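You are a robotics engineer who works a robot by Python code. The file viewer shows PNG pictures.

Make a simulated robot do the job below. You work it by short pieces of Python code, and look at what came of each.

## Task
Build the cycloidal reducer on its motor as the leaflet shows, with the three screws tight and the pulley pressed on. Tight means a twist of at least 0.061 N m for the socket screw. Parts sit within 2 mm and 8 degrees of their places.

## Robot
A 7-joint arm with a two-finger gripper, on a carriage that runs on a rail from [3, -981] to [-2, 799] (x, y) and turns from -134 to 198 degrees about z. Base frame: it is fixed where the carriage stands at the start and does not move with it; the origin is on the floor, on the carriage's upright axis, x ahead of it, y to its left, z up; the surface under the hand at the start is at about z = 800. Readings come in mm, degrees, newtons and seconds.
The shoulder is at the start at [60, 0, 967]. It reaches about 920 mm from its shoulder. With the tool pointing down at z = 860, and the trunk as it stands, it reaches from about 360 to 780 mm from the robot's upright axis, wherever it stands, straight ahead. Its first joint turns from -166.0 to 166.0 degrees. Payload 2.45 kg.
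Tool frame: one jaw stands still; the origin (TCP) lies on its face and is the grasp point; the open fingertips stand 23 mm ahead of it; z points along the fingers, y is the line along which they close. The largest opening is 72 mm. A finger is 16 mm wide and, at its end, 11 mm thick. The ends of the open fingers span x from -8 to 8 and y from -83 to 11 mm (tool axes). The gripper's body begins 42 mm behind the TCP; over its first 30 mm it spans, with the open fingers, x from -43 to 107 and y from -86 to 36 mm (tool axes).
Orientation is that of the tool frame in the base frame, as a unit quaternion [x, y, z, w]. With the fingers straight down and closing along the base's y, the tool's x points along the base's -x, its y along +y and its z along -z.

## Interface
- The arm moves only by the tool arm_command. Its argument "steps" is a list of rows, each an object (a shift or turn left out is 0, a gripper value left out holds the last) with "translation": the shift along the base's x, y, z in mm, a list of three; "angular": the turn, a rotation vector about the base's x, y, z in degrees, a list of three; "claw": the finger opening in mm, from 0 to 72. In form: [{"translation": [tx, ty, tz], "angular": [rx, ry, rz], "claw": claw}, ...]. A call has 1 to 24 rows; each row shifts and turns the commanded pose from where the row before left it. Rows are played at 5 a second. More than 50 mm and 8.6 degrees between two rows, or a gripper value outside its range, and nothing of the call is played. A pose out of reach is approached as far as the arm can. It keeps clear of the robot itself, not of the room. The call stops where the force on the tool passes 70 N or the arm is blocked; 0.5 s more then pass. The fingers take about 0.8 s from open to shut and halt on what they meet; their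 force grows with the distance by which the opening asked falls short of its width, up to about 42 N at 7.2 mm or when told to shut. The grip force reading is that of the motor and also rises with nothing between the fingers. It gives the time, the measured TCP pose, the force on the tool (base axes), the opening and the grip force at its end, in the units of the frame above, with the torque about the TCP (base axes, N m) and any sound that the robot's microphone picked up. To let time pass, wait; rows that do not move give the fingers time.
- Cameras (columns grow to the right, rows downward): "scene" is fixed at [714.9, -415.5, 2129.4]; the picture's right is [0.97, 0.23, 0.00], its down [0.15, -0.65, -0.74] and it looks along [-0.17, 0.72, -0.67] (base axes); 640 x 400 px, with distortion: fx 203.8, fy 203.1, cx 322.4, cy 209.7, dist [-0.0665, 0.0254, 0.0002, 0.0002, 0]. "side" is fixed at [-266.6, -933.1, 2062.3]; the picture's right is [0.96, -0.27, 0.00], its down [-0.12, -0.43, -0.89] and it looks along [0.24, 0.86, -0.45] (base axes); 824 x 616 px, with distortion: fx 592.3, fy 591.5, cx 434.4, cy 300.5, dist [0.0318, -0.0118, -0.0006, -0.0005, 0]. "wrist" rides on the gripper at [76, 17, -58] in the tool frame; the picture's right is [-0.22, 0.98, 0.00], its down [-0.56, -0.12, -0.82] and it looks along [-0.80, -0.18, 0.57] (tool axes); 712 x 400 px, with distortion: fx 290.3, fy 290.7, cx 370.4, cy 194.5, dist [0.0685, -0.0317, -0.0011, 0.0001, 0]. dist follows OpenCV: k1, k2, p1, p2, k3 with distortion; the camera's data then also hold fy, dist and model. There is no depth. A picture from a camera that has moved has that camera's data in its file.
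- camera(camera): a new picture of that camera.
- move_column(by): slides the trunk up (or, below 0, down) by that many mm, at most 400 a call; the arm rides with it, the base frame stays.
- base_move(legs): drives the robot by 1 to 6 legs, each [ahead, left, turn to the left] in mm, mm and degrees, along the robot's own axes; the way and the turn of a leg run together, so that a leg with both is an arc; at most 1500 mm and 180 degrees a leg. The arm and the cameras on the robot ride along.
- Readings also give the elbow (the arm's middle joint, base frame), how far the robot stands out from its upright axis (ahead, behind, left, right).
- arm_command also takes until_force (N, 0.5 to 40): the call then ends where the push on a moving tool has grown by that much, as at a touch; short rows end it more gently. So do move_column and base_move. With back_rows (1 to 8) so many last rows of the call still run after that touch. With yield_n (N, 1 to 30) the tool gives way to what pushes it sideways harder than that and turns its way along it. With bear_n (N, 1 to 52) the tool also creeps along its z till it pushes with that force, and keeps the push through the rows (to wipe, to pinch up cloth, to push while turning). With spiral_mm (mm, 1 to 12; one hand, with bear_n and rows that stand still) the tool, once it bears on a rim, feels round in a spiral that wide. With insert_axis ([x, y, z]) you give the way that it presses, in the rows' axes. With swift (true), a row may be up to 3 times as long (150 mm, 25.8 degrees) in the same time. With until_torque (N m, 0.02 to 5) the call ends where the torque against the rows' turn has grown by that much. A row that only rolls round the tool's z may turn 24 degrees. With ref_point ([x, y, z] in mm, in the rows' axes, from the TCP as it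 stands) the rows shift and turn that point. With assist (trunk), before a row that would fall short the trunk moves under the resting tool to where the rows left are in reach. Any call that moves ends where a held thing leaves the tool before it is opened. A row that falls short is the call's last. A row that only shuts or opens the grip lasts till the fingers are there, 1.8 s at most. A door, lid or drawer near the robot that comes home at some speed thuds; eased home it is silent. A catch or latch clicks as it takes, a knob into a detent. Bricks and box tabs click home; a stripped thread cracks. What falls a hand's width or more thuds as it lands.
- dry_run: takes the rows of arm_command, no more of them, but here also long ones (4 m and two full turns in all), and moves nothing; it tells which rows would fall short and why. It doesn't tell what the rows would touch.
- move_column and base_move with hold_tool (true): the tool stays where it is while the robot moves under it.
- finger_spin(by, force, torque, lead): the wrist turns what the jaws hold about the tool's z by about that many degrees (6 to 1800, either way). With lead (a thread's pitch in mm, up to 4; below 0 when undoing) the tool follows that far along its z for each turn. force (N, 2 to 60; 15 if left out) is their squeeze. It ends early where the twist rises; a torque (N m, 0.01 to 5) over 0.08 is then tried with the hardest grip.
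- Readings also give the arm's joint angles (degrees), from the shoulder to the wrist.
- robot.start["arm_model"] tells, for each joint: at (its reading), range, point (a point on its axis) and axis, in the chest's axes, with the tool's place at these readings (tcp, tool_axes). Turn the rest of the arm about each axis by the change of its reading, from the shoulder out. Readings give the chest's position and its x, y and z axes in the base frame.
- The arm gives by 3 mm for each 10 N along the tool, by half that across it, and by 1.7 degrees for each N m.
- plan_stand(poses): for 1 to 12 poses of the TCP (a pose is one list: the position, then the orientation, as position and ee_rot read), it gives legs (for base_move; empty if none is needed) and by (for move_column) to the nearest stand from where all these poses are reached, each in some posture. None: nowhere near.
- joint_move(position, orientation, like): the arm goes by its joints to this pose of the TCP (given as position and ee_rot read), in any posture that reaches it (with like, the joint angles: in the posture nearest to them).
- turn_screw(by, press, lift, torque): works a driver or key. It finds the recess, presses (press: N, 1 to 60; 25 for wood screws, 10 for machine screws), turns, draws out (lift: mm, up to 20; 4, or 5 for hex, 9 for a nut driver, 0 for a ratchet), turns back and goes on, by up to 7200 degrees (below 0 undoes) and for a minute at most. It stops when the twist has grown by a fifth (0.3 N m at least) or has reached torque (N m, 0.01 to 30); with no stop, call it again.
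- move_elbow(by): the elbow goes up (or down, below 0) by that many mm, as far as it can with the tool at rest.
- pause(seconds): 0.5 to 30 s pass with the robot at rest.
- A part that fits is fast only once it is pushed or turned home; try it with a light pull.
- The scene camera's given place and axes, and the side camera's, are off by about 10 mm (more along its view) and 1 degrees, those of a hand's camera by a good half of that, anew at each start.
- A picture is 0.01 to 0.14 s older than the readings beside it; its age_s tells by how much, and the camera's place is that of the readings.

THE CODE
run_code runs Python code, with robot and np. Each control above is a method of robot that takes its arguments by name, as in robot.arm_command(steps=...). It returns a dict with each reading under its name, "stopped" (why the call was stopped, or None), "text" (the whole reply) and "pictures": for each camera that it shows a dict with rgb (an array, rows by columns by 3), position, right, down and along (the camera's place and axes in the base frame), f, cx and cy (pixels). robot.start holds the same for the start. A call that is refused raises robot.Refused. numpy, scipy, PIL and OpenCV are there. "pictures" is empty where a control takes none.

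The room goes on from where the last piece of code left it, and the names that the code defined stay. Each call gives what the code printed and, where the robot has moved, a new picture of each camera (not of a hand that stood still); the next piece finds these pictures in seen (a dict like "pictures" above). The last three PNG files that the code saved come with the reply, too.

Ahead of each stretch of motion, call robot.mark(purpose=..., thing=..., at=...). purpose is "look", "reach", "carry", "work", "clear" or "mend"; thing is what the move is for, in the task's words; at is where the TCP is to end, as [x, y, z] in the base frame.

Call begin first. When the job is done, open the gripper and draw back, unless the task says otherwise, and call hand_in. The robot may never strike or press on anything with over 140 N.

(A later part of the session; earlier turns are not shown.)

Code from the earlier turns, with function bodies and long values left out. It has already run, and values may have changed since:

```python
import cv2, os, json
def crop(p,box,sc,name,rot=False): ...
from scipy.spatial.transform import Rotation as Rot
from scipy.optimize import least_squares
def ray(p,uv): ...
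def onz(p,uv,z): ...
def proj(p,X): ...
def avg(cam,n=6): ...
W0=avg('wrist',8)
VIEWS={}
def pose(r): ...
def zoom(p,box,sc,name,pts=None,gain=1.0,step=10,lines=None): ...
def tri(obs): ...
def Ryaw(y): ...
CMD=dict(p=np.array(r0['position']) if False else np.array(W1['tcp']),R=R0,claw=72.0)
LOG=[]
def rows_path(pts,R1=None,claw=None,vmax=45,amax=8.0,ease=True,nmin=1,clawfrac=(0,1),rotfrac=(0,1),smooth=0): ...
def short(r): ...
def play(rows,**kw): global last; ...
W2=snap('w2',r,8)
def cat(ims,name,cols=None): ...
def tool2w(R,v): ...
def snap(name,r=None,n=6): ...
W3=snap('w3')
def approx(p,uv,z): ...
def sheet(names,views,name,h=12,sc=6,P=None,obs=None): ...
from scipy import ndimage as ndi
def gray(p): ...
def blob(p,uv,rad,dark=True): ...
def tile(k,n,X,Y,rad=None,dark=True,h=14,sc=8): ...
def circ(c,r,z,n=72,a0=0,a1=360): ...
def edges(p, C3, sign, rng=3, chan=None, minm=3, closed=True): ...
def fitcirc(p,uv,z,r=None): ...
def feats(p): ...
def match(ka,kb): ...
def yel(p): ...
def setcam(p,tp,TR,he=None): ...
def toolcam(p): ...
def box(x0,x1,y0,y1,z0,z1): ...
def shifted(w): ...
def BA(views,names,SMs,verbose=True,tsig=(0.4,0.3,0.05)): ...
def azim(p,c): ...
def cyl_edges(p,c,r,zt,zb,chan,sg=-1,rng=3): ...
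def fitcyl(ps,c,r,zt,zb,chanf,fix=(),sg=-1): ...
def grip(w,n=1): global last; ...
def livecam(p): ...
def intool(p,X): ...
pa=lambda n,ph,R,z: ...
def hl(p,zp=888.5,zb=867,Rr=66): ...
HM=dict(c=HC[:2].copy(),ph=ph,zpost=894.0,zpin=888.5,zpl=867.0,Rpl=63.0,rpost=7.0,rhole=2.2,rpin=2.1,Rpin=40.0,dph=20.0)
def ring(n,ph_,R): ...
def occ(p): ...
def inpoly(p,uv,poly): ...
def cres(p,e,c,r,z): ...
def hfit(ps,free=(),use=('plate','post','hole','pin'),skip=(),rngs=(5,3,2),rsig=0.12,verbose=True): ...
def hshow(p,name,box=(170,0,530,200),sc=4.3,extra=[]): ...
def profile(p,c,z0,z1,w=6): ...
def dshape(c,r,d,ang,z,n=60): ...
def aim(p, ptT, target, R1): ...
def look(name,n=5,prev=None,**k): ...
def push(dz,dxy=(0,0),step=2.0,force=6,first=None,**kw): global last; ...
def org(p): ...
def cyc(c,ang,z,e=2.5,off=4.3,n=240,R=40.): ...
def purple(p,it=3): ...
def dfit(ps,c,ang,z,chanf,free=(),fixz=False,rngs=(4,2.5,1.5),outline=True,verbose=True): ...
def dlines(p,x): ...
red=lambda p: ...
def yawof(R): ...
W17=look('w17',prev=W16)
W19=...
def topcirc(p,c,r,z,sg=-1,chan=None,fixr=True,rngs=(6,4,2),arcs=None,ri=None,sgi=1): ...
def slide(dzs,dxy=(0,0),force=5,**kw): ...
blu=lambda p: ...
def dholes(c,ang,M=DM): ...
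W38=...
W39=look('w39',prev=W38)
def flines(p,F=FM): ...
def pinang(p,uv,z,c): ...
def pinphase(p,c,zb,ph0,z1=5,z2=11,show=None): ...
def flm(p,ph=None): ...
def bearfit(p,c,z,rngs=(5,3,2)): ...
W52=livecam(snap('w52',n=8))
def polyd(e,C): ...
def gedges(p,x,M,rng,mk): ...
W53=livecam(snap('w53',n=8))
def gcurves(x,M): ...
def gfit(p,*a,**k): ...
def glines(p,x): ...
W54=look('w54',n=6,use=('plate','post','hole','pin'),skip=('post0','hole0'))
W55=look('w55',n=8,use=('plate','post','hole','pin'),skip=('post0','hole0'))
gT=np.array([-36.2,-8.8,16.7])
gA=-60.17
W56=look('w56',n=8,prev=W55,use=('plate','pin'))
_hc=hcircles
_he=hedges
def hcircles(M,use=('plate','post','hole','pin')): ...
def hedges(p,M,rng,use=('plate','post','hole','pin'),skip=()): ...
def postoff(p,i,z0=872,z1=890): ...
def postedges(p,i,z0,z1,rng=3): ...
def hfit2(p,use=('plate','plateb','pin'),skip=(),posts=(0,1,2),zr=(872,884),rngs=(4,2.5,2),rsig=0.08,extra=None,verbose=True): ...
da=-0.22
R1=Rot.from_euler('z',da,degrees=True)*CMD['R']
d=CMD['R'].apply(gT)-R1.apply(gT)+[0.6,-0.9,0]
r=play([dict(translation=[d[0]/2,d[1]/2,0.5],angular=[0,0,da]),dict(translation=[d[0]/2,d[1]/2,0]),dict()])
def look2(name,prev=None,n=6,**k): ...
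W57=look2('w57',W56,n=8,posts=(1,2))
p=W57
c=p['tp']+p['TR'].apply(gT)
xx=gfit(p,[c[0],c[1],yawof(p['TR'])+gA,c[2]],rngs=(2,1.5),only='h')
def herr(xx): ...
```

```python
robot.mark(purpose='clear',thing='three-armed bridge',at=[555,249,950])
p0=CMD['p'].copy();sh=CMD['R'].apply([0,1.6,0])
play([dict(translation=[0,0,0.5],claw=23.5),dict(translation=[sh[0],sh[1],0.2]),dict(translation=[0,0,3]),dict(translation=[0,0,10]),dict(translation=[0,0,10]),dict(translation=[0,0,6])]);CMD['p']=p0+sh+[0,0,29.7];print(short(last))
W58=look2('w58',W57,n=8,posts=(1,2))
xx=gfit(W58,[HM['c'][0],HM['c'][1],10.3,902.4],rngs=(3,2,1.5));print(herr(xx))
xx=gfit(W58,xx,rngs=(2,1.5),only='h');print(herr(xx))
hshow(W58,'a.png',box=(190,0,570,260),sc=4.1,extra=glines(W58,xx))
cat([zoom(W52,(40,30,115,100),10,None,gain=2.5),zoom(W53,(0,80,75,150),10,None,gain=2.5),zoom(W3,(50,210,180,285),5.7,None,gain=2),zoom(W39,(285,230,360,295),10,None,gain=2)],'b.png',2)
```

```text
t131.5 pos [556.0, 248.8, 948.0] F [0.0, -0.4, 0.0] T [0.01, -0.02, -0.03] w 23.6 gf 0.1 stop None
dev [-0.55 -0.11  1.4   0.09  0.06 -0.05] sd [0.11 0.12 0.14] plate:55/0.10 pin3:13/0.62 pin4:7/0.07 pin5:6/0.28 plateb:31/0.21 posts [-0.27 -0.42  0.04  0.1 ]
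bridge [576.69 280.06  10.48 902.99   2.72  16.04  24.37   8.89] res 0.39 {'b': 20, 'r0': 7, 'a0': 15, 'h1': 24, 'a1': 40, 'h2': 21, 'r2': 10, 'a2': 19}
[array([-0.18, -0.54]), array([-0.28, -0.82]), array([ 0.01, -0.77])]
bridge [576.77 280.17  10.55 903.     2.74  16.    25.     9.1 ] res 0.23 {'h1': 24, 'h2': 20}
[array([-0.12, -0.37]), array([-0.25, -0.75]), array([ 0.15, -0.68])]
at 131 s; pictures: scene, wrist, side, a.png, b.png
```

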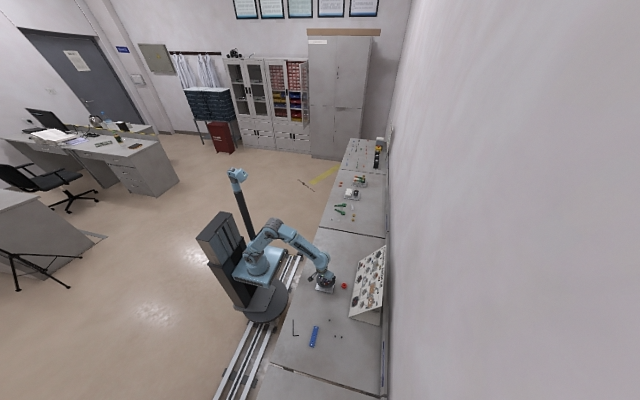

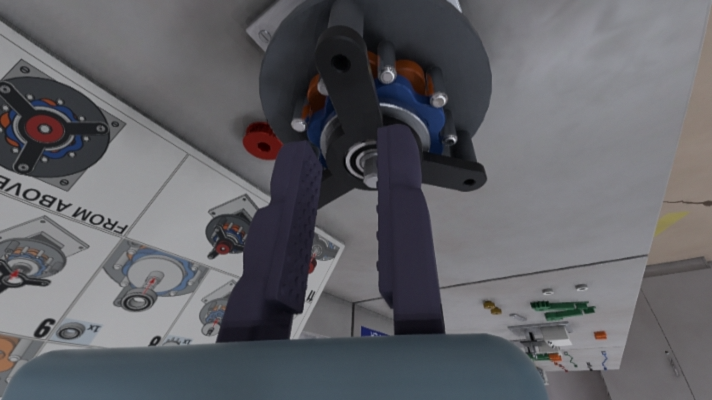

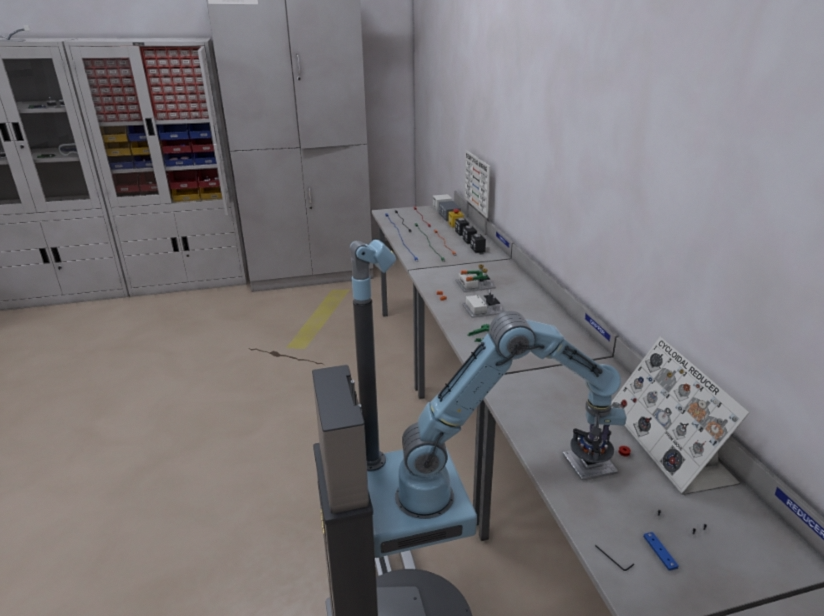

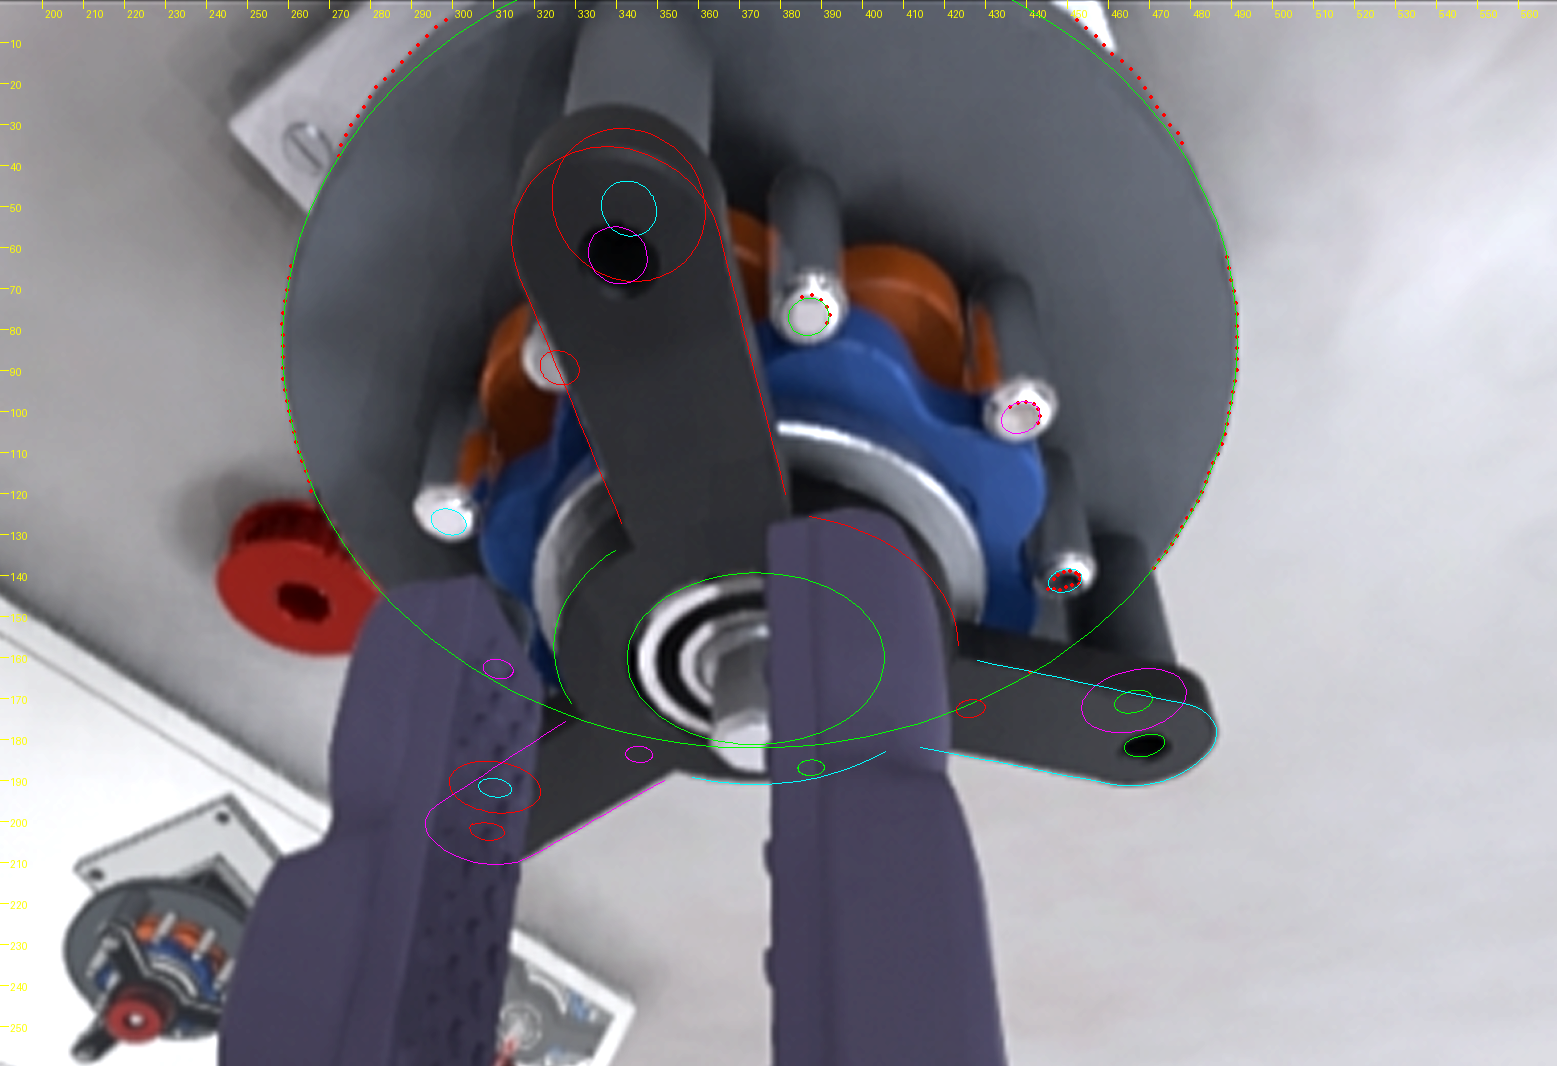

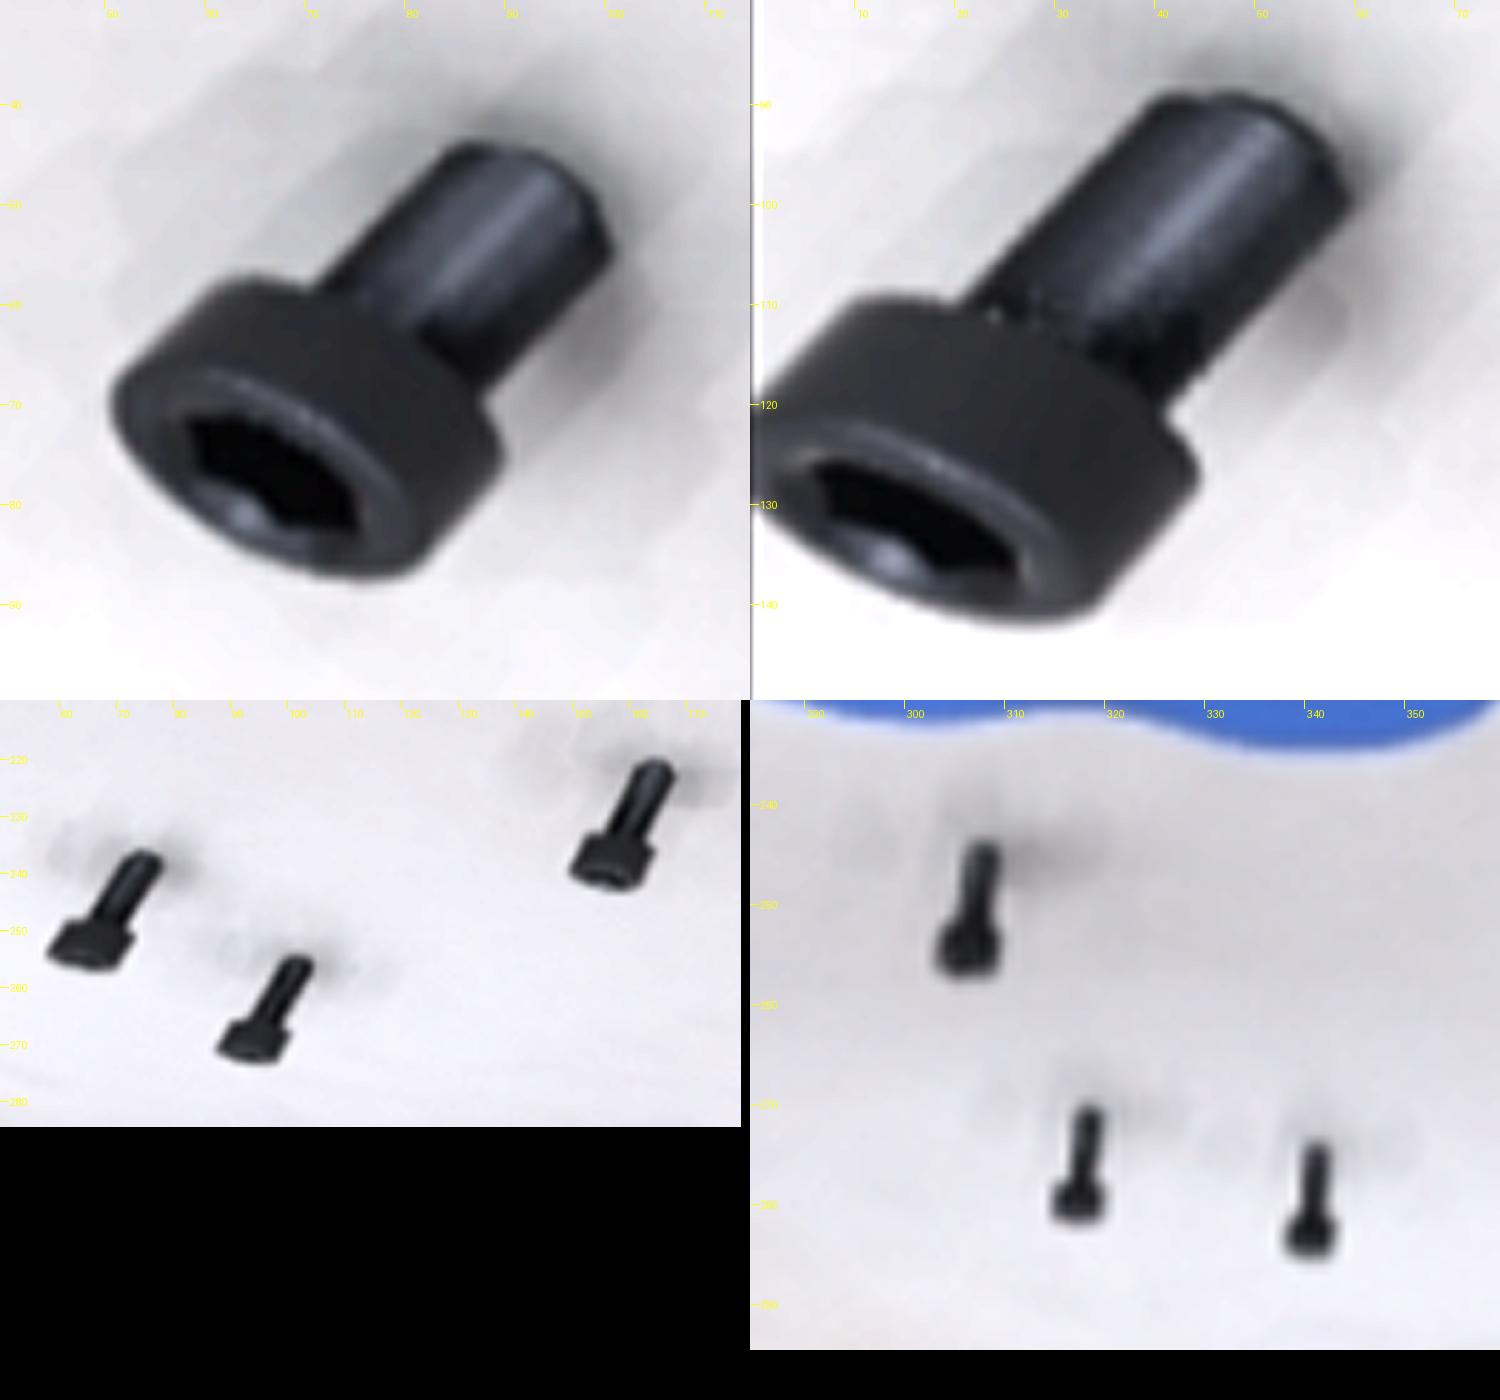

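```python
from scipy.spatial import ConvexHull
SC=dict(rh=4.25,hh=5.0,rs=2.5,L=12.0,c=0.4)
def hull(P): 
    H=P[ConvexHull(P).vertices];return np.r_[H,H[:1]]
def soutl(p,c,zt,M=SC,ax=(0,0)):
    def cc(r,d): 
        X=circ(c,r,zt-d,48);X[:,0]+=ax[0]*d;X[:,1]+=ax[1]*d;return X
    ch=M['c']
    H=hull(proj(p,np.r_[cc(M['rh']-ch,0),cc(M['rh'],ch),cc(M['rh'],M['hh']-0.2)]))
    S=hull(proj(p,np.r_[cc(M['rs'],M['hh']),cc(M['rs'],M['hh']+M['L']-0.6),cc(M['rs']-0.6,M['hh']+M['L'])]))
    return H,S
def resamp(H,step=1.0):
    d=np.r_[0,np.cumsum(np.linalg.norm(np.diff(H,axis=0),axis=1))];t=np.arange(0,d[-1],step);P=np.c_[np.interp(t,d,H[:,0]),np.interp(t,d,H[:,1])]
    T=np.roll(P,-1,0)-np.roll(P,1,0);T/=np.linalg.norm(T,axis=1)[:,None];N=np.c_[T[:,1],-T[:,0]]
    N*=np.sign(((P-P.mean(0))*N).sum(1))[:,None];return P,N
def edge2d(g,P,N,rng,sg=1,minm=4):
    ss=np.arange(-rng-1,rng+1.01,0.1);o=[]
    for q,n in zip(P,N):
        Q=q+ss[:,None]*n
        if Q.min()<1 or Q[:,0].max()>710 or Q[:,1].max()>398: continue
        d=ndi.gaussian_filter1d(ndi.map_coordinates(g,[Q[:,1],Q[:,0]],order=1),5,order=1)*10*sg;j=np.argmax(d[10:-10])+10
        if d[j]<minm or j in(10,len(d)-11): continue
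        w=np.clip(d[j-8:j+9]-0.6*d[j],0,None);o.append(q+n*(w*ss[j-8:j+9]).sum()/w.sum())
    return np.array(o).reshape(-1,2)
def sedges(p,c,zt,M,rng,mk=None):
    H,S=soutl(p,c,zt,M);out=[]
    for A,B in((H,S),(S,H)):
        P,N=resamp(A);k=np.array([cv2.pointPolygonTest(B.astype(np.float32),(float(u),float(v)),True)<-1.0 for u,v in P])
        e=edge2d(gray(p),P[k],N[k],rng)
        if mk is not None and len(e): e=e[~mk[e[:,1].round().astype(int),e[:,0].round().astype(int)]]
        out.append(e)
    return out
def sfit(ps,c,zt,free=(),fixz=False,rngs=(5,3,2),per=False,mask=True):
    x=np.r_[c[0],c[1],zt,[SC[k] for k in free],0]
    for rng in rngs:
        M=dict(SC);M.update(zip(free,x[3:]));Es=[sedges(p,x,x[2],M,rng,purple(p,2) if mask else None) for p in ps]
        def f(a):
            M=dict(SC);M.update(zip(free,a[3:]));R=[[(a[2]-zt)*(300 if fixz else 0.3),a[-1]*30]]
            for p,E in zip(ps,Es):
                for A,e in zip(soutl(p,a,a[2],M),E):
                    if len(e): R.append(polyd(e,A)-a[-1])
            return np.concatenate(R)
        o=least_squares(f,x,loss='soft_l1',f_scale=0.3,x_scale='jac');x=o.x
    print('screw',x.round(2),'res %.2f n %d'%(np.median(np.abs(o.fun)),len(o.fun)));return x
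S=[]
for o_ in ([(W3,(156,240.3)),(W39,(306.3,255.8)),(W0,(412.5,119))],[(W3,(64.5,254.5)),(W39,(317.3,280.5))],[(W3,(93.5,271.5)),(W39,(340.5,284))]):
    X,e=tri(o_);print(X,e);S.append(X)
c=onz(W52,(66.3,77.3),817.3);print(c)
x=sfit([W52],c,817.3,free=('rh','hh','rs','L'),fixz=True)
M=dict(SC);M.update(zip(('rh','hh','rs','L'),x[3:]))
zoom(W52,(40,30,115,100),10,'a.png',gain=2.5,lines=soutl(W52,x,x[2],M))
for X in S: sfit([W3,W39],X,X[2],free=('L',),rngs=(3,2))
```

```text
[655.30990751  47.79087558 816.94297563] [array([ 0.1, -0.4]), array([-0.5, -0.4]), array([0.1, 0.6])]
[706.19207267 -31.1888944  816.59579356] [array([-0.2,  0.2]), array([ 0. , -0.1])]
[742.92690949 -25.8344351  816.92420535] [array([-0.1,  0.2]), array([ 0. , -0.1])]
[655.80009309  46.08964067 817.3       ]
screw [656.14  45.99 817.3    3.99   5.24   2.42  11.59   0.  ] res 0.07 n 147
screw [656.03  47.43 817.55  11.61  -0.26] res 0.17 n 104
screw [706.35 -31.39 817.24  11.46  -0.23] res 0.22 n 94
screw [743.41 -26.45 817.28  11.46  -0.23] res 0.23 n 87
at 131 s; pictures: a.png
```

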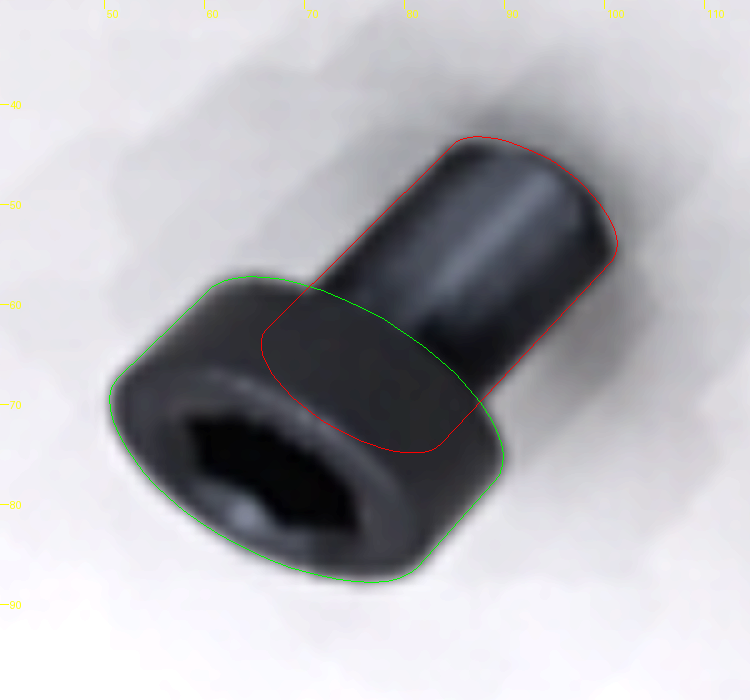

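```python
import inspect
p=VIEWS['w58']
crop(p,(0,0,712,400),1.6,'a.png')
s=avg('scene',4); crop(s,(200,100,480,300),4,'b.png')
s2=avg('side',4); crop(s2,(0,0,824,616),1.3,'c.png')
for k in sorted(VIEWS,key=lambda k:(int(''.join(c for c in k if c.isdigit())),k)):
    v=VIEWS[k]; print(k,np.round(v.get('tp',v['tcp']),1),round(yawof(v['TR']),1) if 'TR' in v else None)
```

```text
w0 [ 396.3   41.  1142.9] -0.1
w1 [ 394.1  332.9 1144.8] 0.0
w2 [496.  261.7 954.7] 0.1
w3 [494.7 170.7 861.2] 28.1
w4 [492.9 170.4 825.3] 28.0
w5 [492.9 170.4 825.3] 28.0
w6 [588.9 282.5 936.2] -80.1
w7 [576.2 267.2 931.6] -171.9
w8 [577.2 266.9 918.9] -178.1
w9 [576.7 266.4 891.7] -178.0
w10 [576.4 266.9 932. ] -178.0
w11 [699.4 477.7 856. ] -51.1
w12 [698.5 475.8 825.9] -51.3
w13 [697.1 475.7 826.7] -51.3
w14 [597.6 311.5 923.9] -67.0
w15 [594.3 308.9 918.4] -67.0
w16 [595.4 309.4 915.9] -67.0
w17 [595.5 309.6 913.1] -67.0
w18 [595.6 309.6 911.8] -67.0
w19 [595.5 309.6 911.5] -67.1
w20 [510.6 572.7 848. ] -15.0
w21 [511.9 570.6 822.9] -15.0
w22 [511.9 570.6 823.2] -15.0
w23 [572.7 298.  922.3] 20.3
w24 [568.4 296.6 910.2] 20.3
w25 [570.3 296.4 897.7] 20.3
w26 [461.9 685.5 852. ] 48.0
w27 [464.3 687.2 824.8] 48.0
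w28 [464.3 687.2 824.8] 48.0
w29 [582.9 292.2 920.1] -37.0
w30 [583.7 292.6 908.4] -36.9
w31 [583.  292.9 903.5] -36.9
w32 [584.3 292.8 925.2] -37.1
w33 [553.2 690.7 850. ] -37.3
w34 [553.8 689.  826.6] -37.8
w35 [553.2 689.5 826.6] -37.8
w36 [581.8 318.4 919.5] -44.6
w37 [582.6 320.6 916.5] -44.6
w37b [583.  319.7 914.1] -44.6
w38 [582.2 319.2 911.8] -44.6
w39 [582.9 319.3 911.7] -44.6
w40 [583.5 320.3 931.3] -44.6
w41 [690.5 571.6 878. ] -22.0
w42 [690.4 569.9 848.3] -22.0
w43 [690.5 568.8 848.3] -22.0
w44 [581.5 285.9 940.1] -42.1
w45 [582.  286.2 917.4] -42.0
w46 [582.3 287.1 947.3] -42.2
w47 [531. 164. 851.] 77.0
w48 [532.4 163.7 823.8] 77.0
w49 [532.4 163.7 823.8] 77.0
w50 [561.4 279.4 941.5] 95.0
w51 [561.  279.5 916.5] 95.1
w52 [599.2 131.5 850. ] 56.4
w53 [600.6 131.9 824.8] 56.4
w54 [556.3 251.6 942.9] 70.9
w55 [556.5 249.3 927.1] 70.8
w56 [556.  250.7 919.2] 70.7
w57 [556.3 249.9 918.9] 70.3
w58 [555.1 249.7 948.7] 70.3
at 131 s; pictures: a.png, b.png, c.png
```

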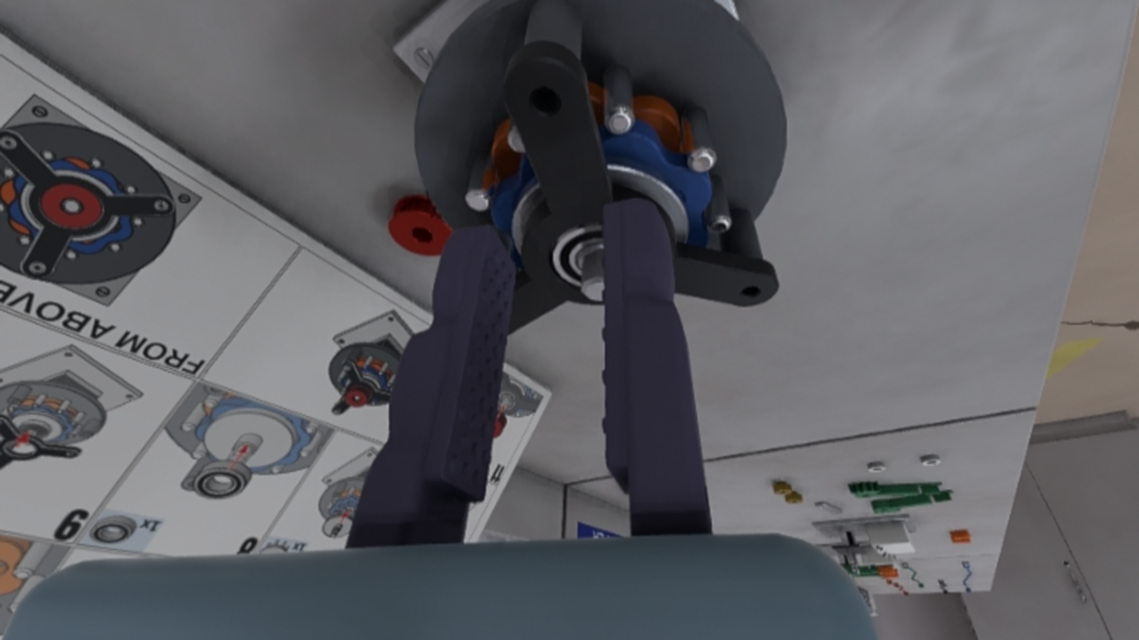

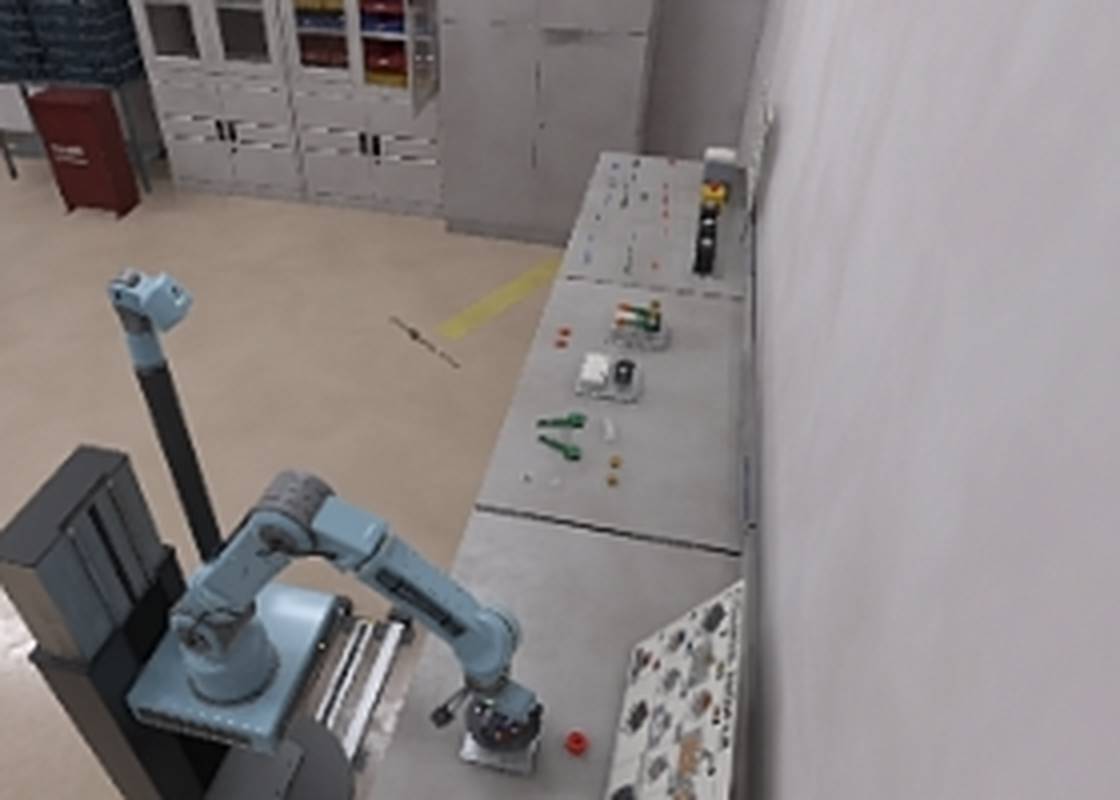

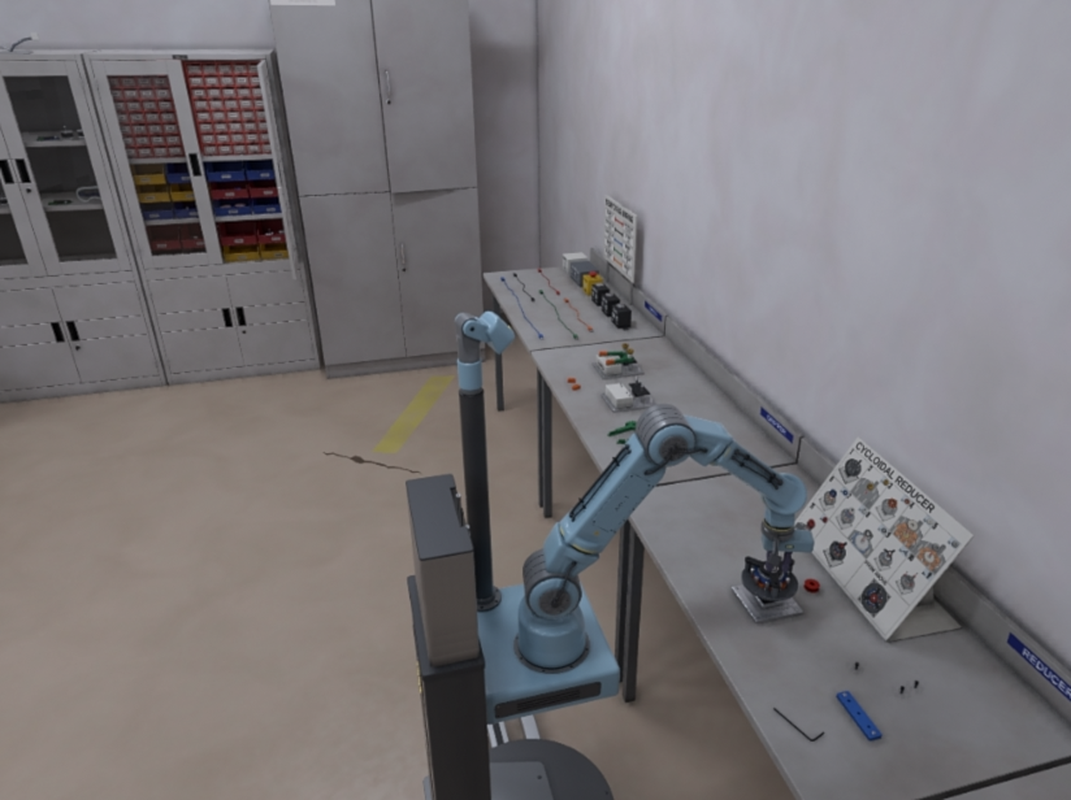

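```python
def pose(p,psi): return [float(v) for v in p]+[float(v) for v in Ryaw(psi).as_quat()]
PO=ring(3,HM['ph'],55); print(np.round(PO,2))
ps=[pose((656,51,834),30),pose((706,-27,834),0),pose((743.4,-22,834),0),pose((743.4,-22,880),0),pose((631,294,926),70),pose((541,326,926),0),pose((558,233,926),70),pose((705,315,824),90)]
r=robot.plan_stand(poses=ps); print(r['text'])
print(robot.start['arm_model'])
```

```text
[[630.96 290.61]
 [541.27 322.72]
 [558.3  228.99]]
legs: [[0.7, -223.8, 0.0]]
by: 100.0
{'at': [-18.39, -3.3, -10.77, 108.41, -26.85, 89.11, -18.4], 'range': [[-164.0, 164.0], [-84.0, 118.0], [-147.0, 147.0], [2.0, 147.0], [-164.0, 164.0], [-164.0, 164.0], [-172.0, 172.0]], 'point': [[60.0, 0.0, -168.4], [60.0, 0.0, 0.0], [53.4, -2.2, 121.6], [75.7, -2.3, 407.4], [184.9, 12.2, 417.2], [395.6, 41.1, 359.5], [395.6, 41.1, 289.5]], 'axis': [[0.0, 0.0, -1.0], [-0.3155, 0.9489, 0.0], [-0.0546, -0.0181, 0.9983], [-0.1329, 0.9911, 0.0107], [0.9562, 0.1311, -0.2617], [0.2736, 0.8216, -0.5001], [0.0001, 0.0001, -1.0]], 'slides': [False, False, False, False, False, False, False], 'tcp': [395.7, 41.2, 177.9], 'tool_axes': [[-1.0, 0.0001, -0.0001], [0.0001, 1.0, 0.0001], [0.0001, 0.0001, -1.0]]}
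at 131 s; pictures: scene, wrist, side
```

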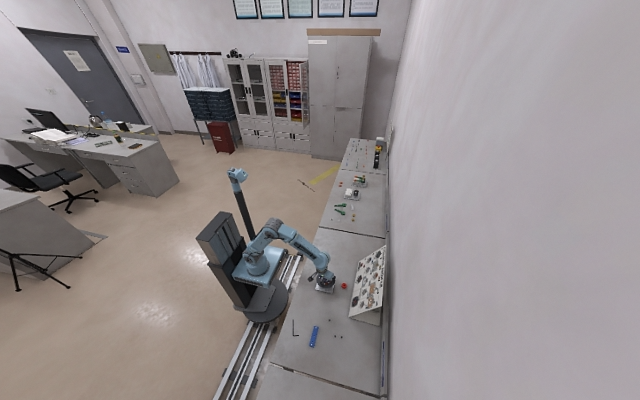

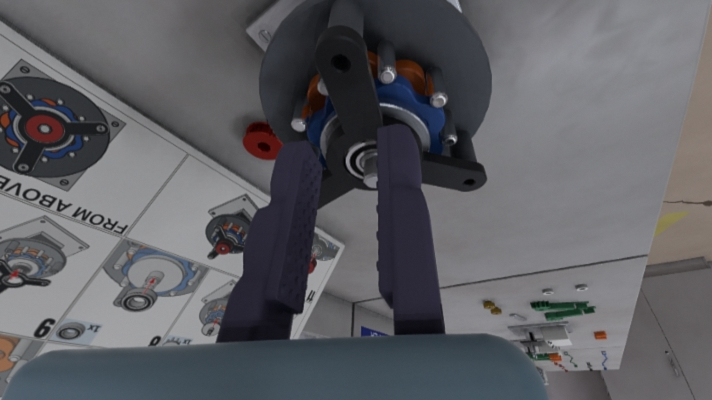

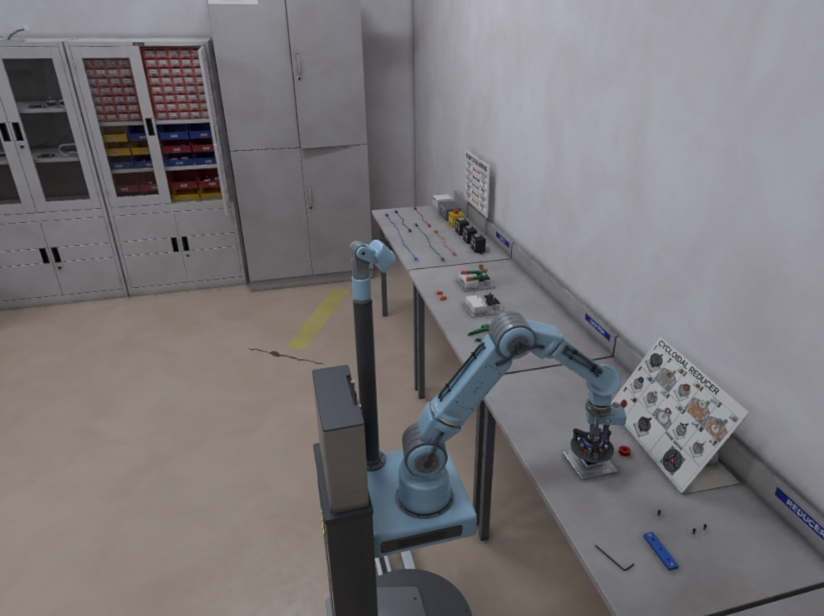

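```python
print([k for k in last.keys()])
S=[np.array([656.0,47.0]),np.array([706.35,-31.4]),np.array([743.4,-26.45])]
R1=CMD['R']; ty=R1.apply([0,1,0])[:2]
tgt=np.r_[S[0]+ty*5.2,835.0]
robot.mark(purpose='reach',thing='socket screw',at=[float(v) for v in tgt])
prev=last
r=robot.base_move(legs=[[0.7,-220.0,0.0]]); last=r; LOG.append(r)
print(r['text'])
```

```text
['stopped', 'text', 'time', 'position', 'ee_rot', 'contact_force', 'torque', 'width', 'gripper_force', 'joint angles', 'elbow', "joints allow a turn about the tool's z of", 'trunk travel left (down, up)', 'robot x, y, heading', 'stands out', 'chest position', 'chest axes', 'pictures']
time: 133.0
position: [556.1, 23.6, 948.8]
ee_rot: [-0.576, 0.817, 0.0, 0.003]
contact_force: [0.7, -0.6, 0.2]
torque: [0.04, -0.01, -0.01]
width: 23.6
gripper_force: 0.1
joint angles: [8.7, 28.0, 5.2, 101.7, -18.8, 58.8, -88.2]
elbow: [283.2, 36.5, 1304.4]
trunk travel left (down, up): [-450.0, 140.0]
robot x, y, heading: [2.0, 70.8, -0.1]
stands out: [637.0, 228.0, 943.0, 1257.0]
chest position: [-1.1, 64.6, 966.8]
chest axes: [[1.0, 0.0015, 0.0002], [-0.0015, 1.0, 0.0013], [-0.0002, -0.0013, 1.0]]
at 133 s; pictures: scene, wrist, side
```

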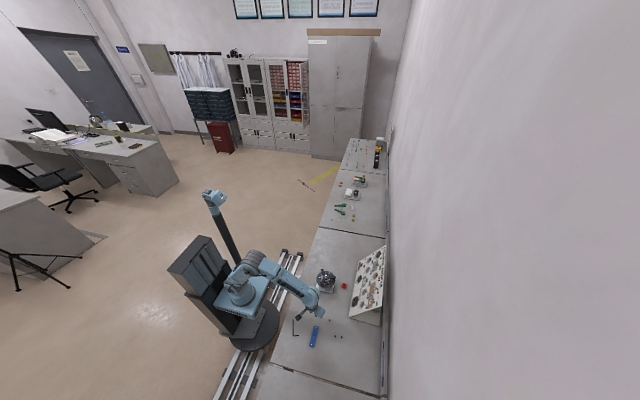

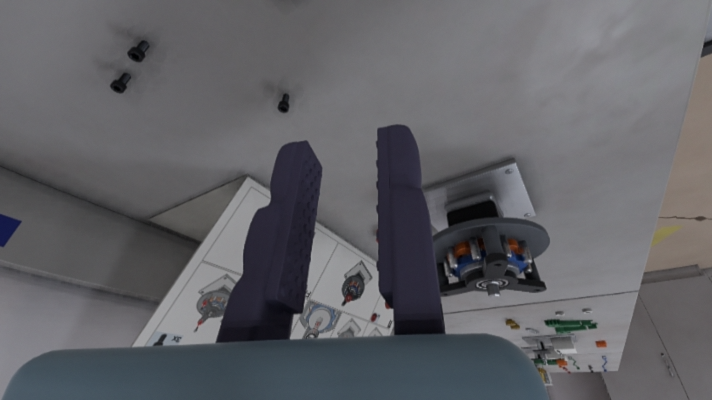

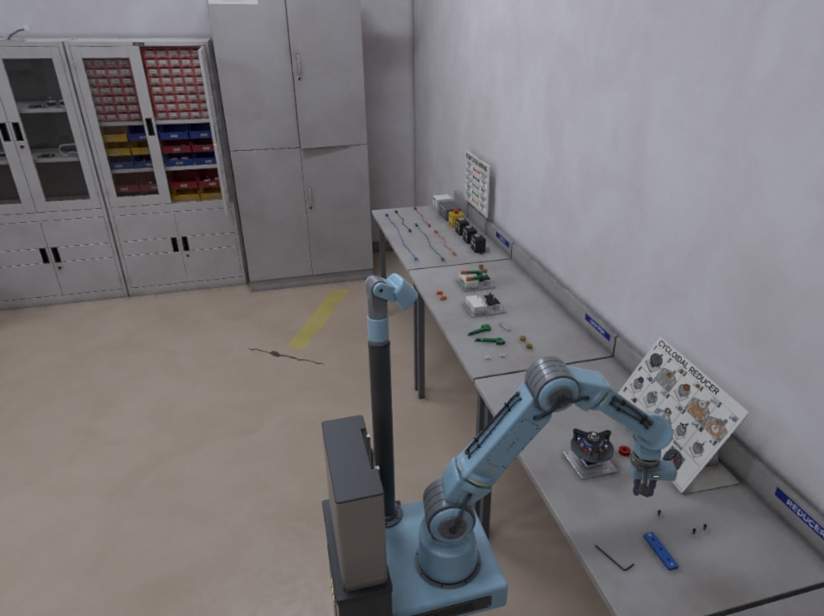

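```python
CMD['p']=CMD['p']+[0.63,-225.7,0];CMD['claw']=23.5
W59=livecam(snap('w59',n=8))
setcam(W59,CMD['p']+[-0.5,-0.1,1.4],CMD['R'])
try:
    hfit2(W59,use=('plate','plateb'),posts=(1,2))
except Exception as e: print(e)
xs=[sfit([W59],s,817.3,fixz=True) for s in S]
ims=[]
for x in xs:
    uv=proj(W59,[x[0],x[1],810])[0];H,Sh=soutl(W59,x,x[2])
    ims.append(zoom(W59,(uv[0]-20,uv[1]-20,uv[0]+20,uv[1]+20),9,None,gain=2,lines=[np.r_[H,H[:1]],np.r_[Sh,Sh[:1]]]))
cat(ims,'a.png')
rows,_,_=rows_path([np.r_[S[2]+[0,5],835.]],Ryaw(0))
print(robot.dry_run(steps=rows)['text'])
```

```text
dev [0.84 1.59 0.73 0.07 0.04 0.14] sd [0.32 0.68 0.53] plate:47/0.14 plateb:38/0.09 posts [-0.09  0.36  0.22]
screw [656.57  48.23 817.3   -0.16] res 0.34 n 51
screw [707.09 -30.47 817.3   -0.21] res 0.29 n 71
screw [743.87 -25.38 817.3   -0.15] res 0.23 n 66
every row is in reach
at 133 s; pictures: scene, wrist, side, a.png
```

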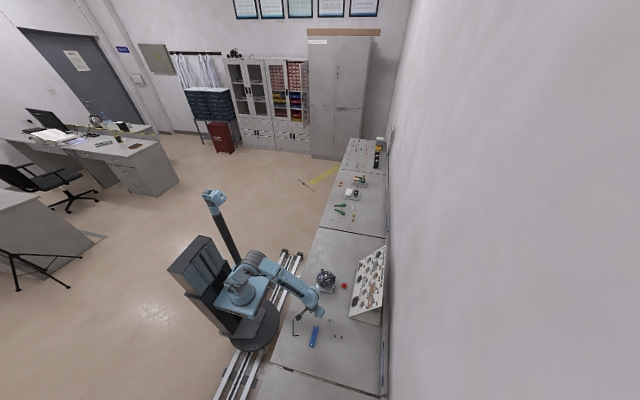

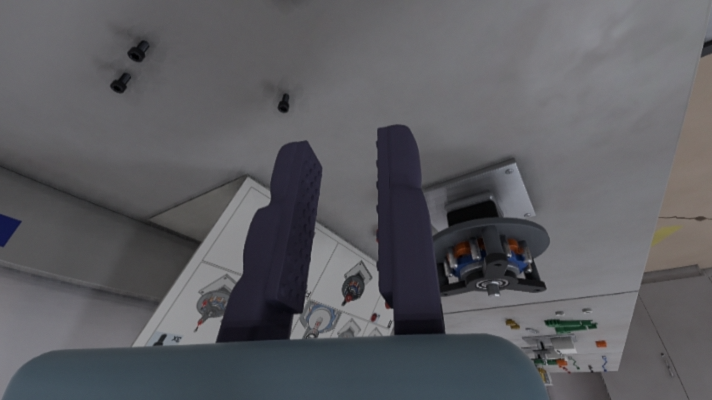

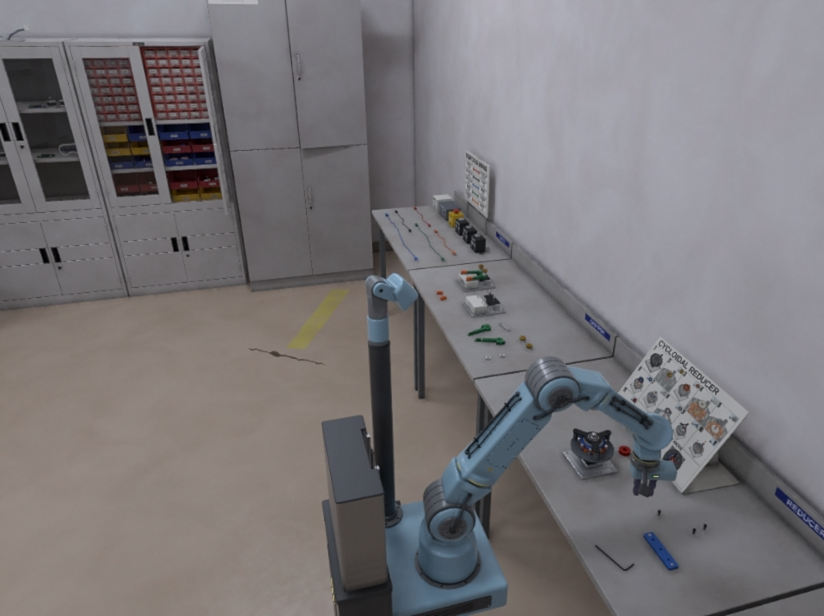

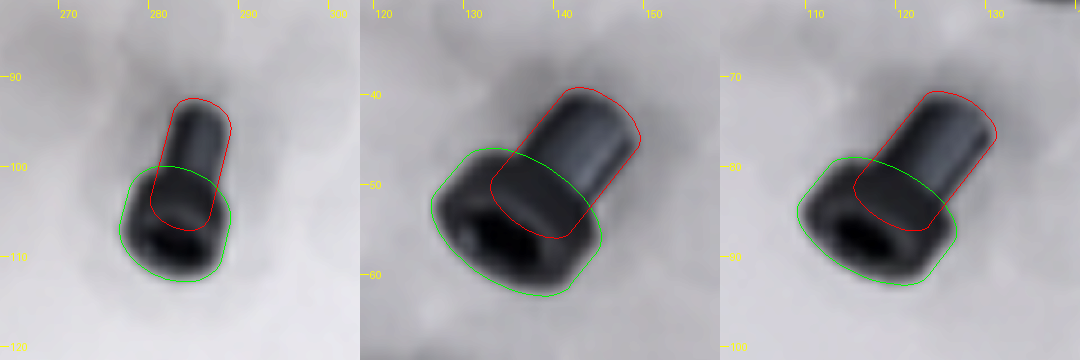

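```python
def arrive(pts,R1=None,claw=None,tail=(4,3,2,1),**k):
    # flowing path whose last bit is a slow vertical descent; pts[-1] is the end point
    pts=[np.array(q,float) for q in pts];end=pts[-1].copy();pts[-1]=end+[0,0,sum(tail)]
    rows,_,R1=rows_path(pts,R1,claw,**k)
    rows+=[dict(translation=[0.,0.,-float(z)]) for z in tail]
    r=play(rows);CMD['p']=end;CMD['R']=R1
    if claw is not None: CMD['claw']=claw
    print(len(rows),'rows',short(r))
    if r['stopped']: print(r['text'])
    return r
ty=CMD['R'].apply([0,1,0])[:2]
c=np.array([656.3,47.3])+ty*5.4
robot.mark(purpose='reach',thing='socket screw',at=[float(c[0]),float(c[1]),835.0])
arrive([np.r_[c+[-12,-3],875],np.r_[c,842.5]],claw=16,smooth=20)
W60=livecam(snap('w60',n=10))
setcam(W60,CMD['p']+[-0.3,0,1.5],CMD['R'])
x=sfit([W60],S[0],817.3,rngs=(9,5,3,2))
print('in tool',intool(W60,x[:3]))
uv=proj(W60,[x[0],x[1],810])[0];H,Sh=soutl(W60,x,x[2])
zoom(W60,(uv[0]-55,uv[1]-40,uv[0]+55,uv[1]+60),9,'a.png',gain=2,lines=[np.r_[H,H[:1]],np.r_[Sh,Sh[:1]]])
```

```text
9 rows t135.0 pos [652.4, 49.6, 843.5] F [0.1, 0.4, -0.7] T [0.01, 0.0, 0.0] w 15.5 gf 0.0 stop None
screw [657.17  47.95 814.36  -0.  ] res 0.11 n 98
in tool [-1.0105018  -6.28245973 29.63540546]
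at 135 s; pictures: scene, wrist, side, a.png
```

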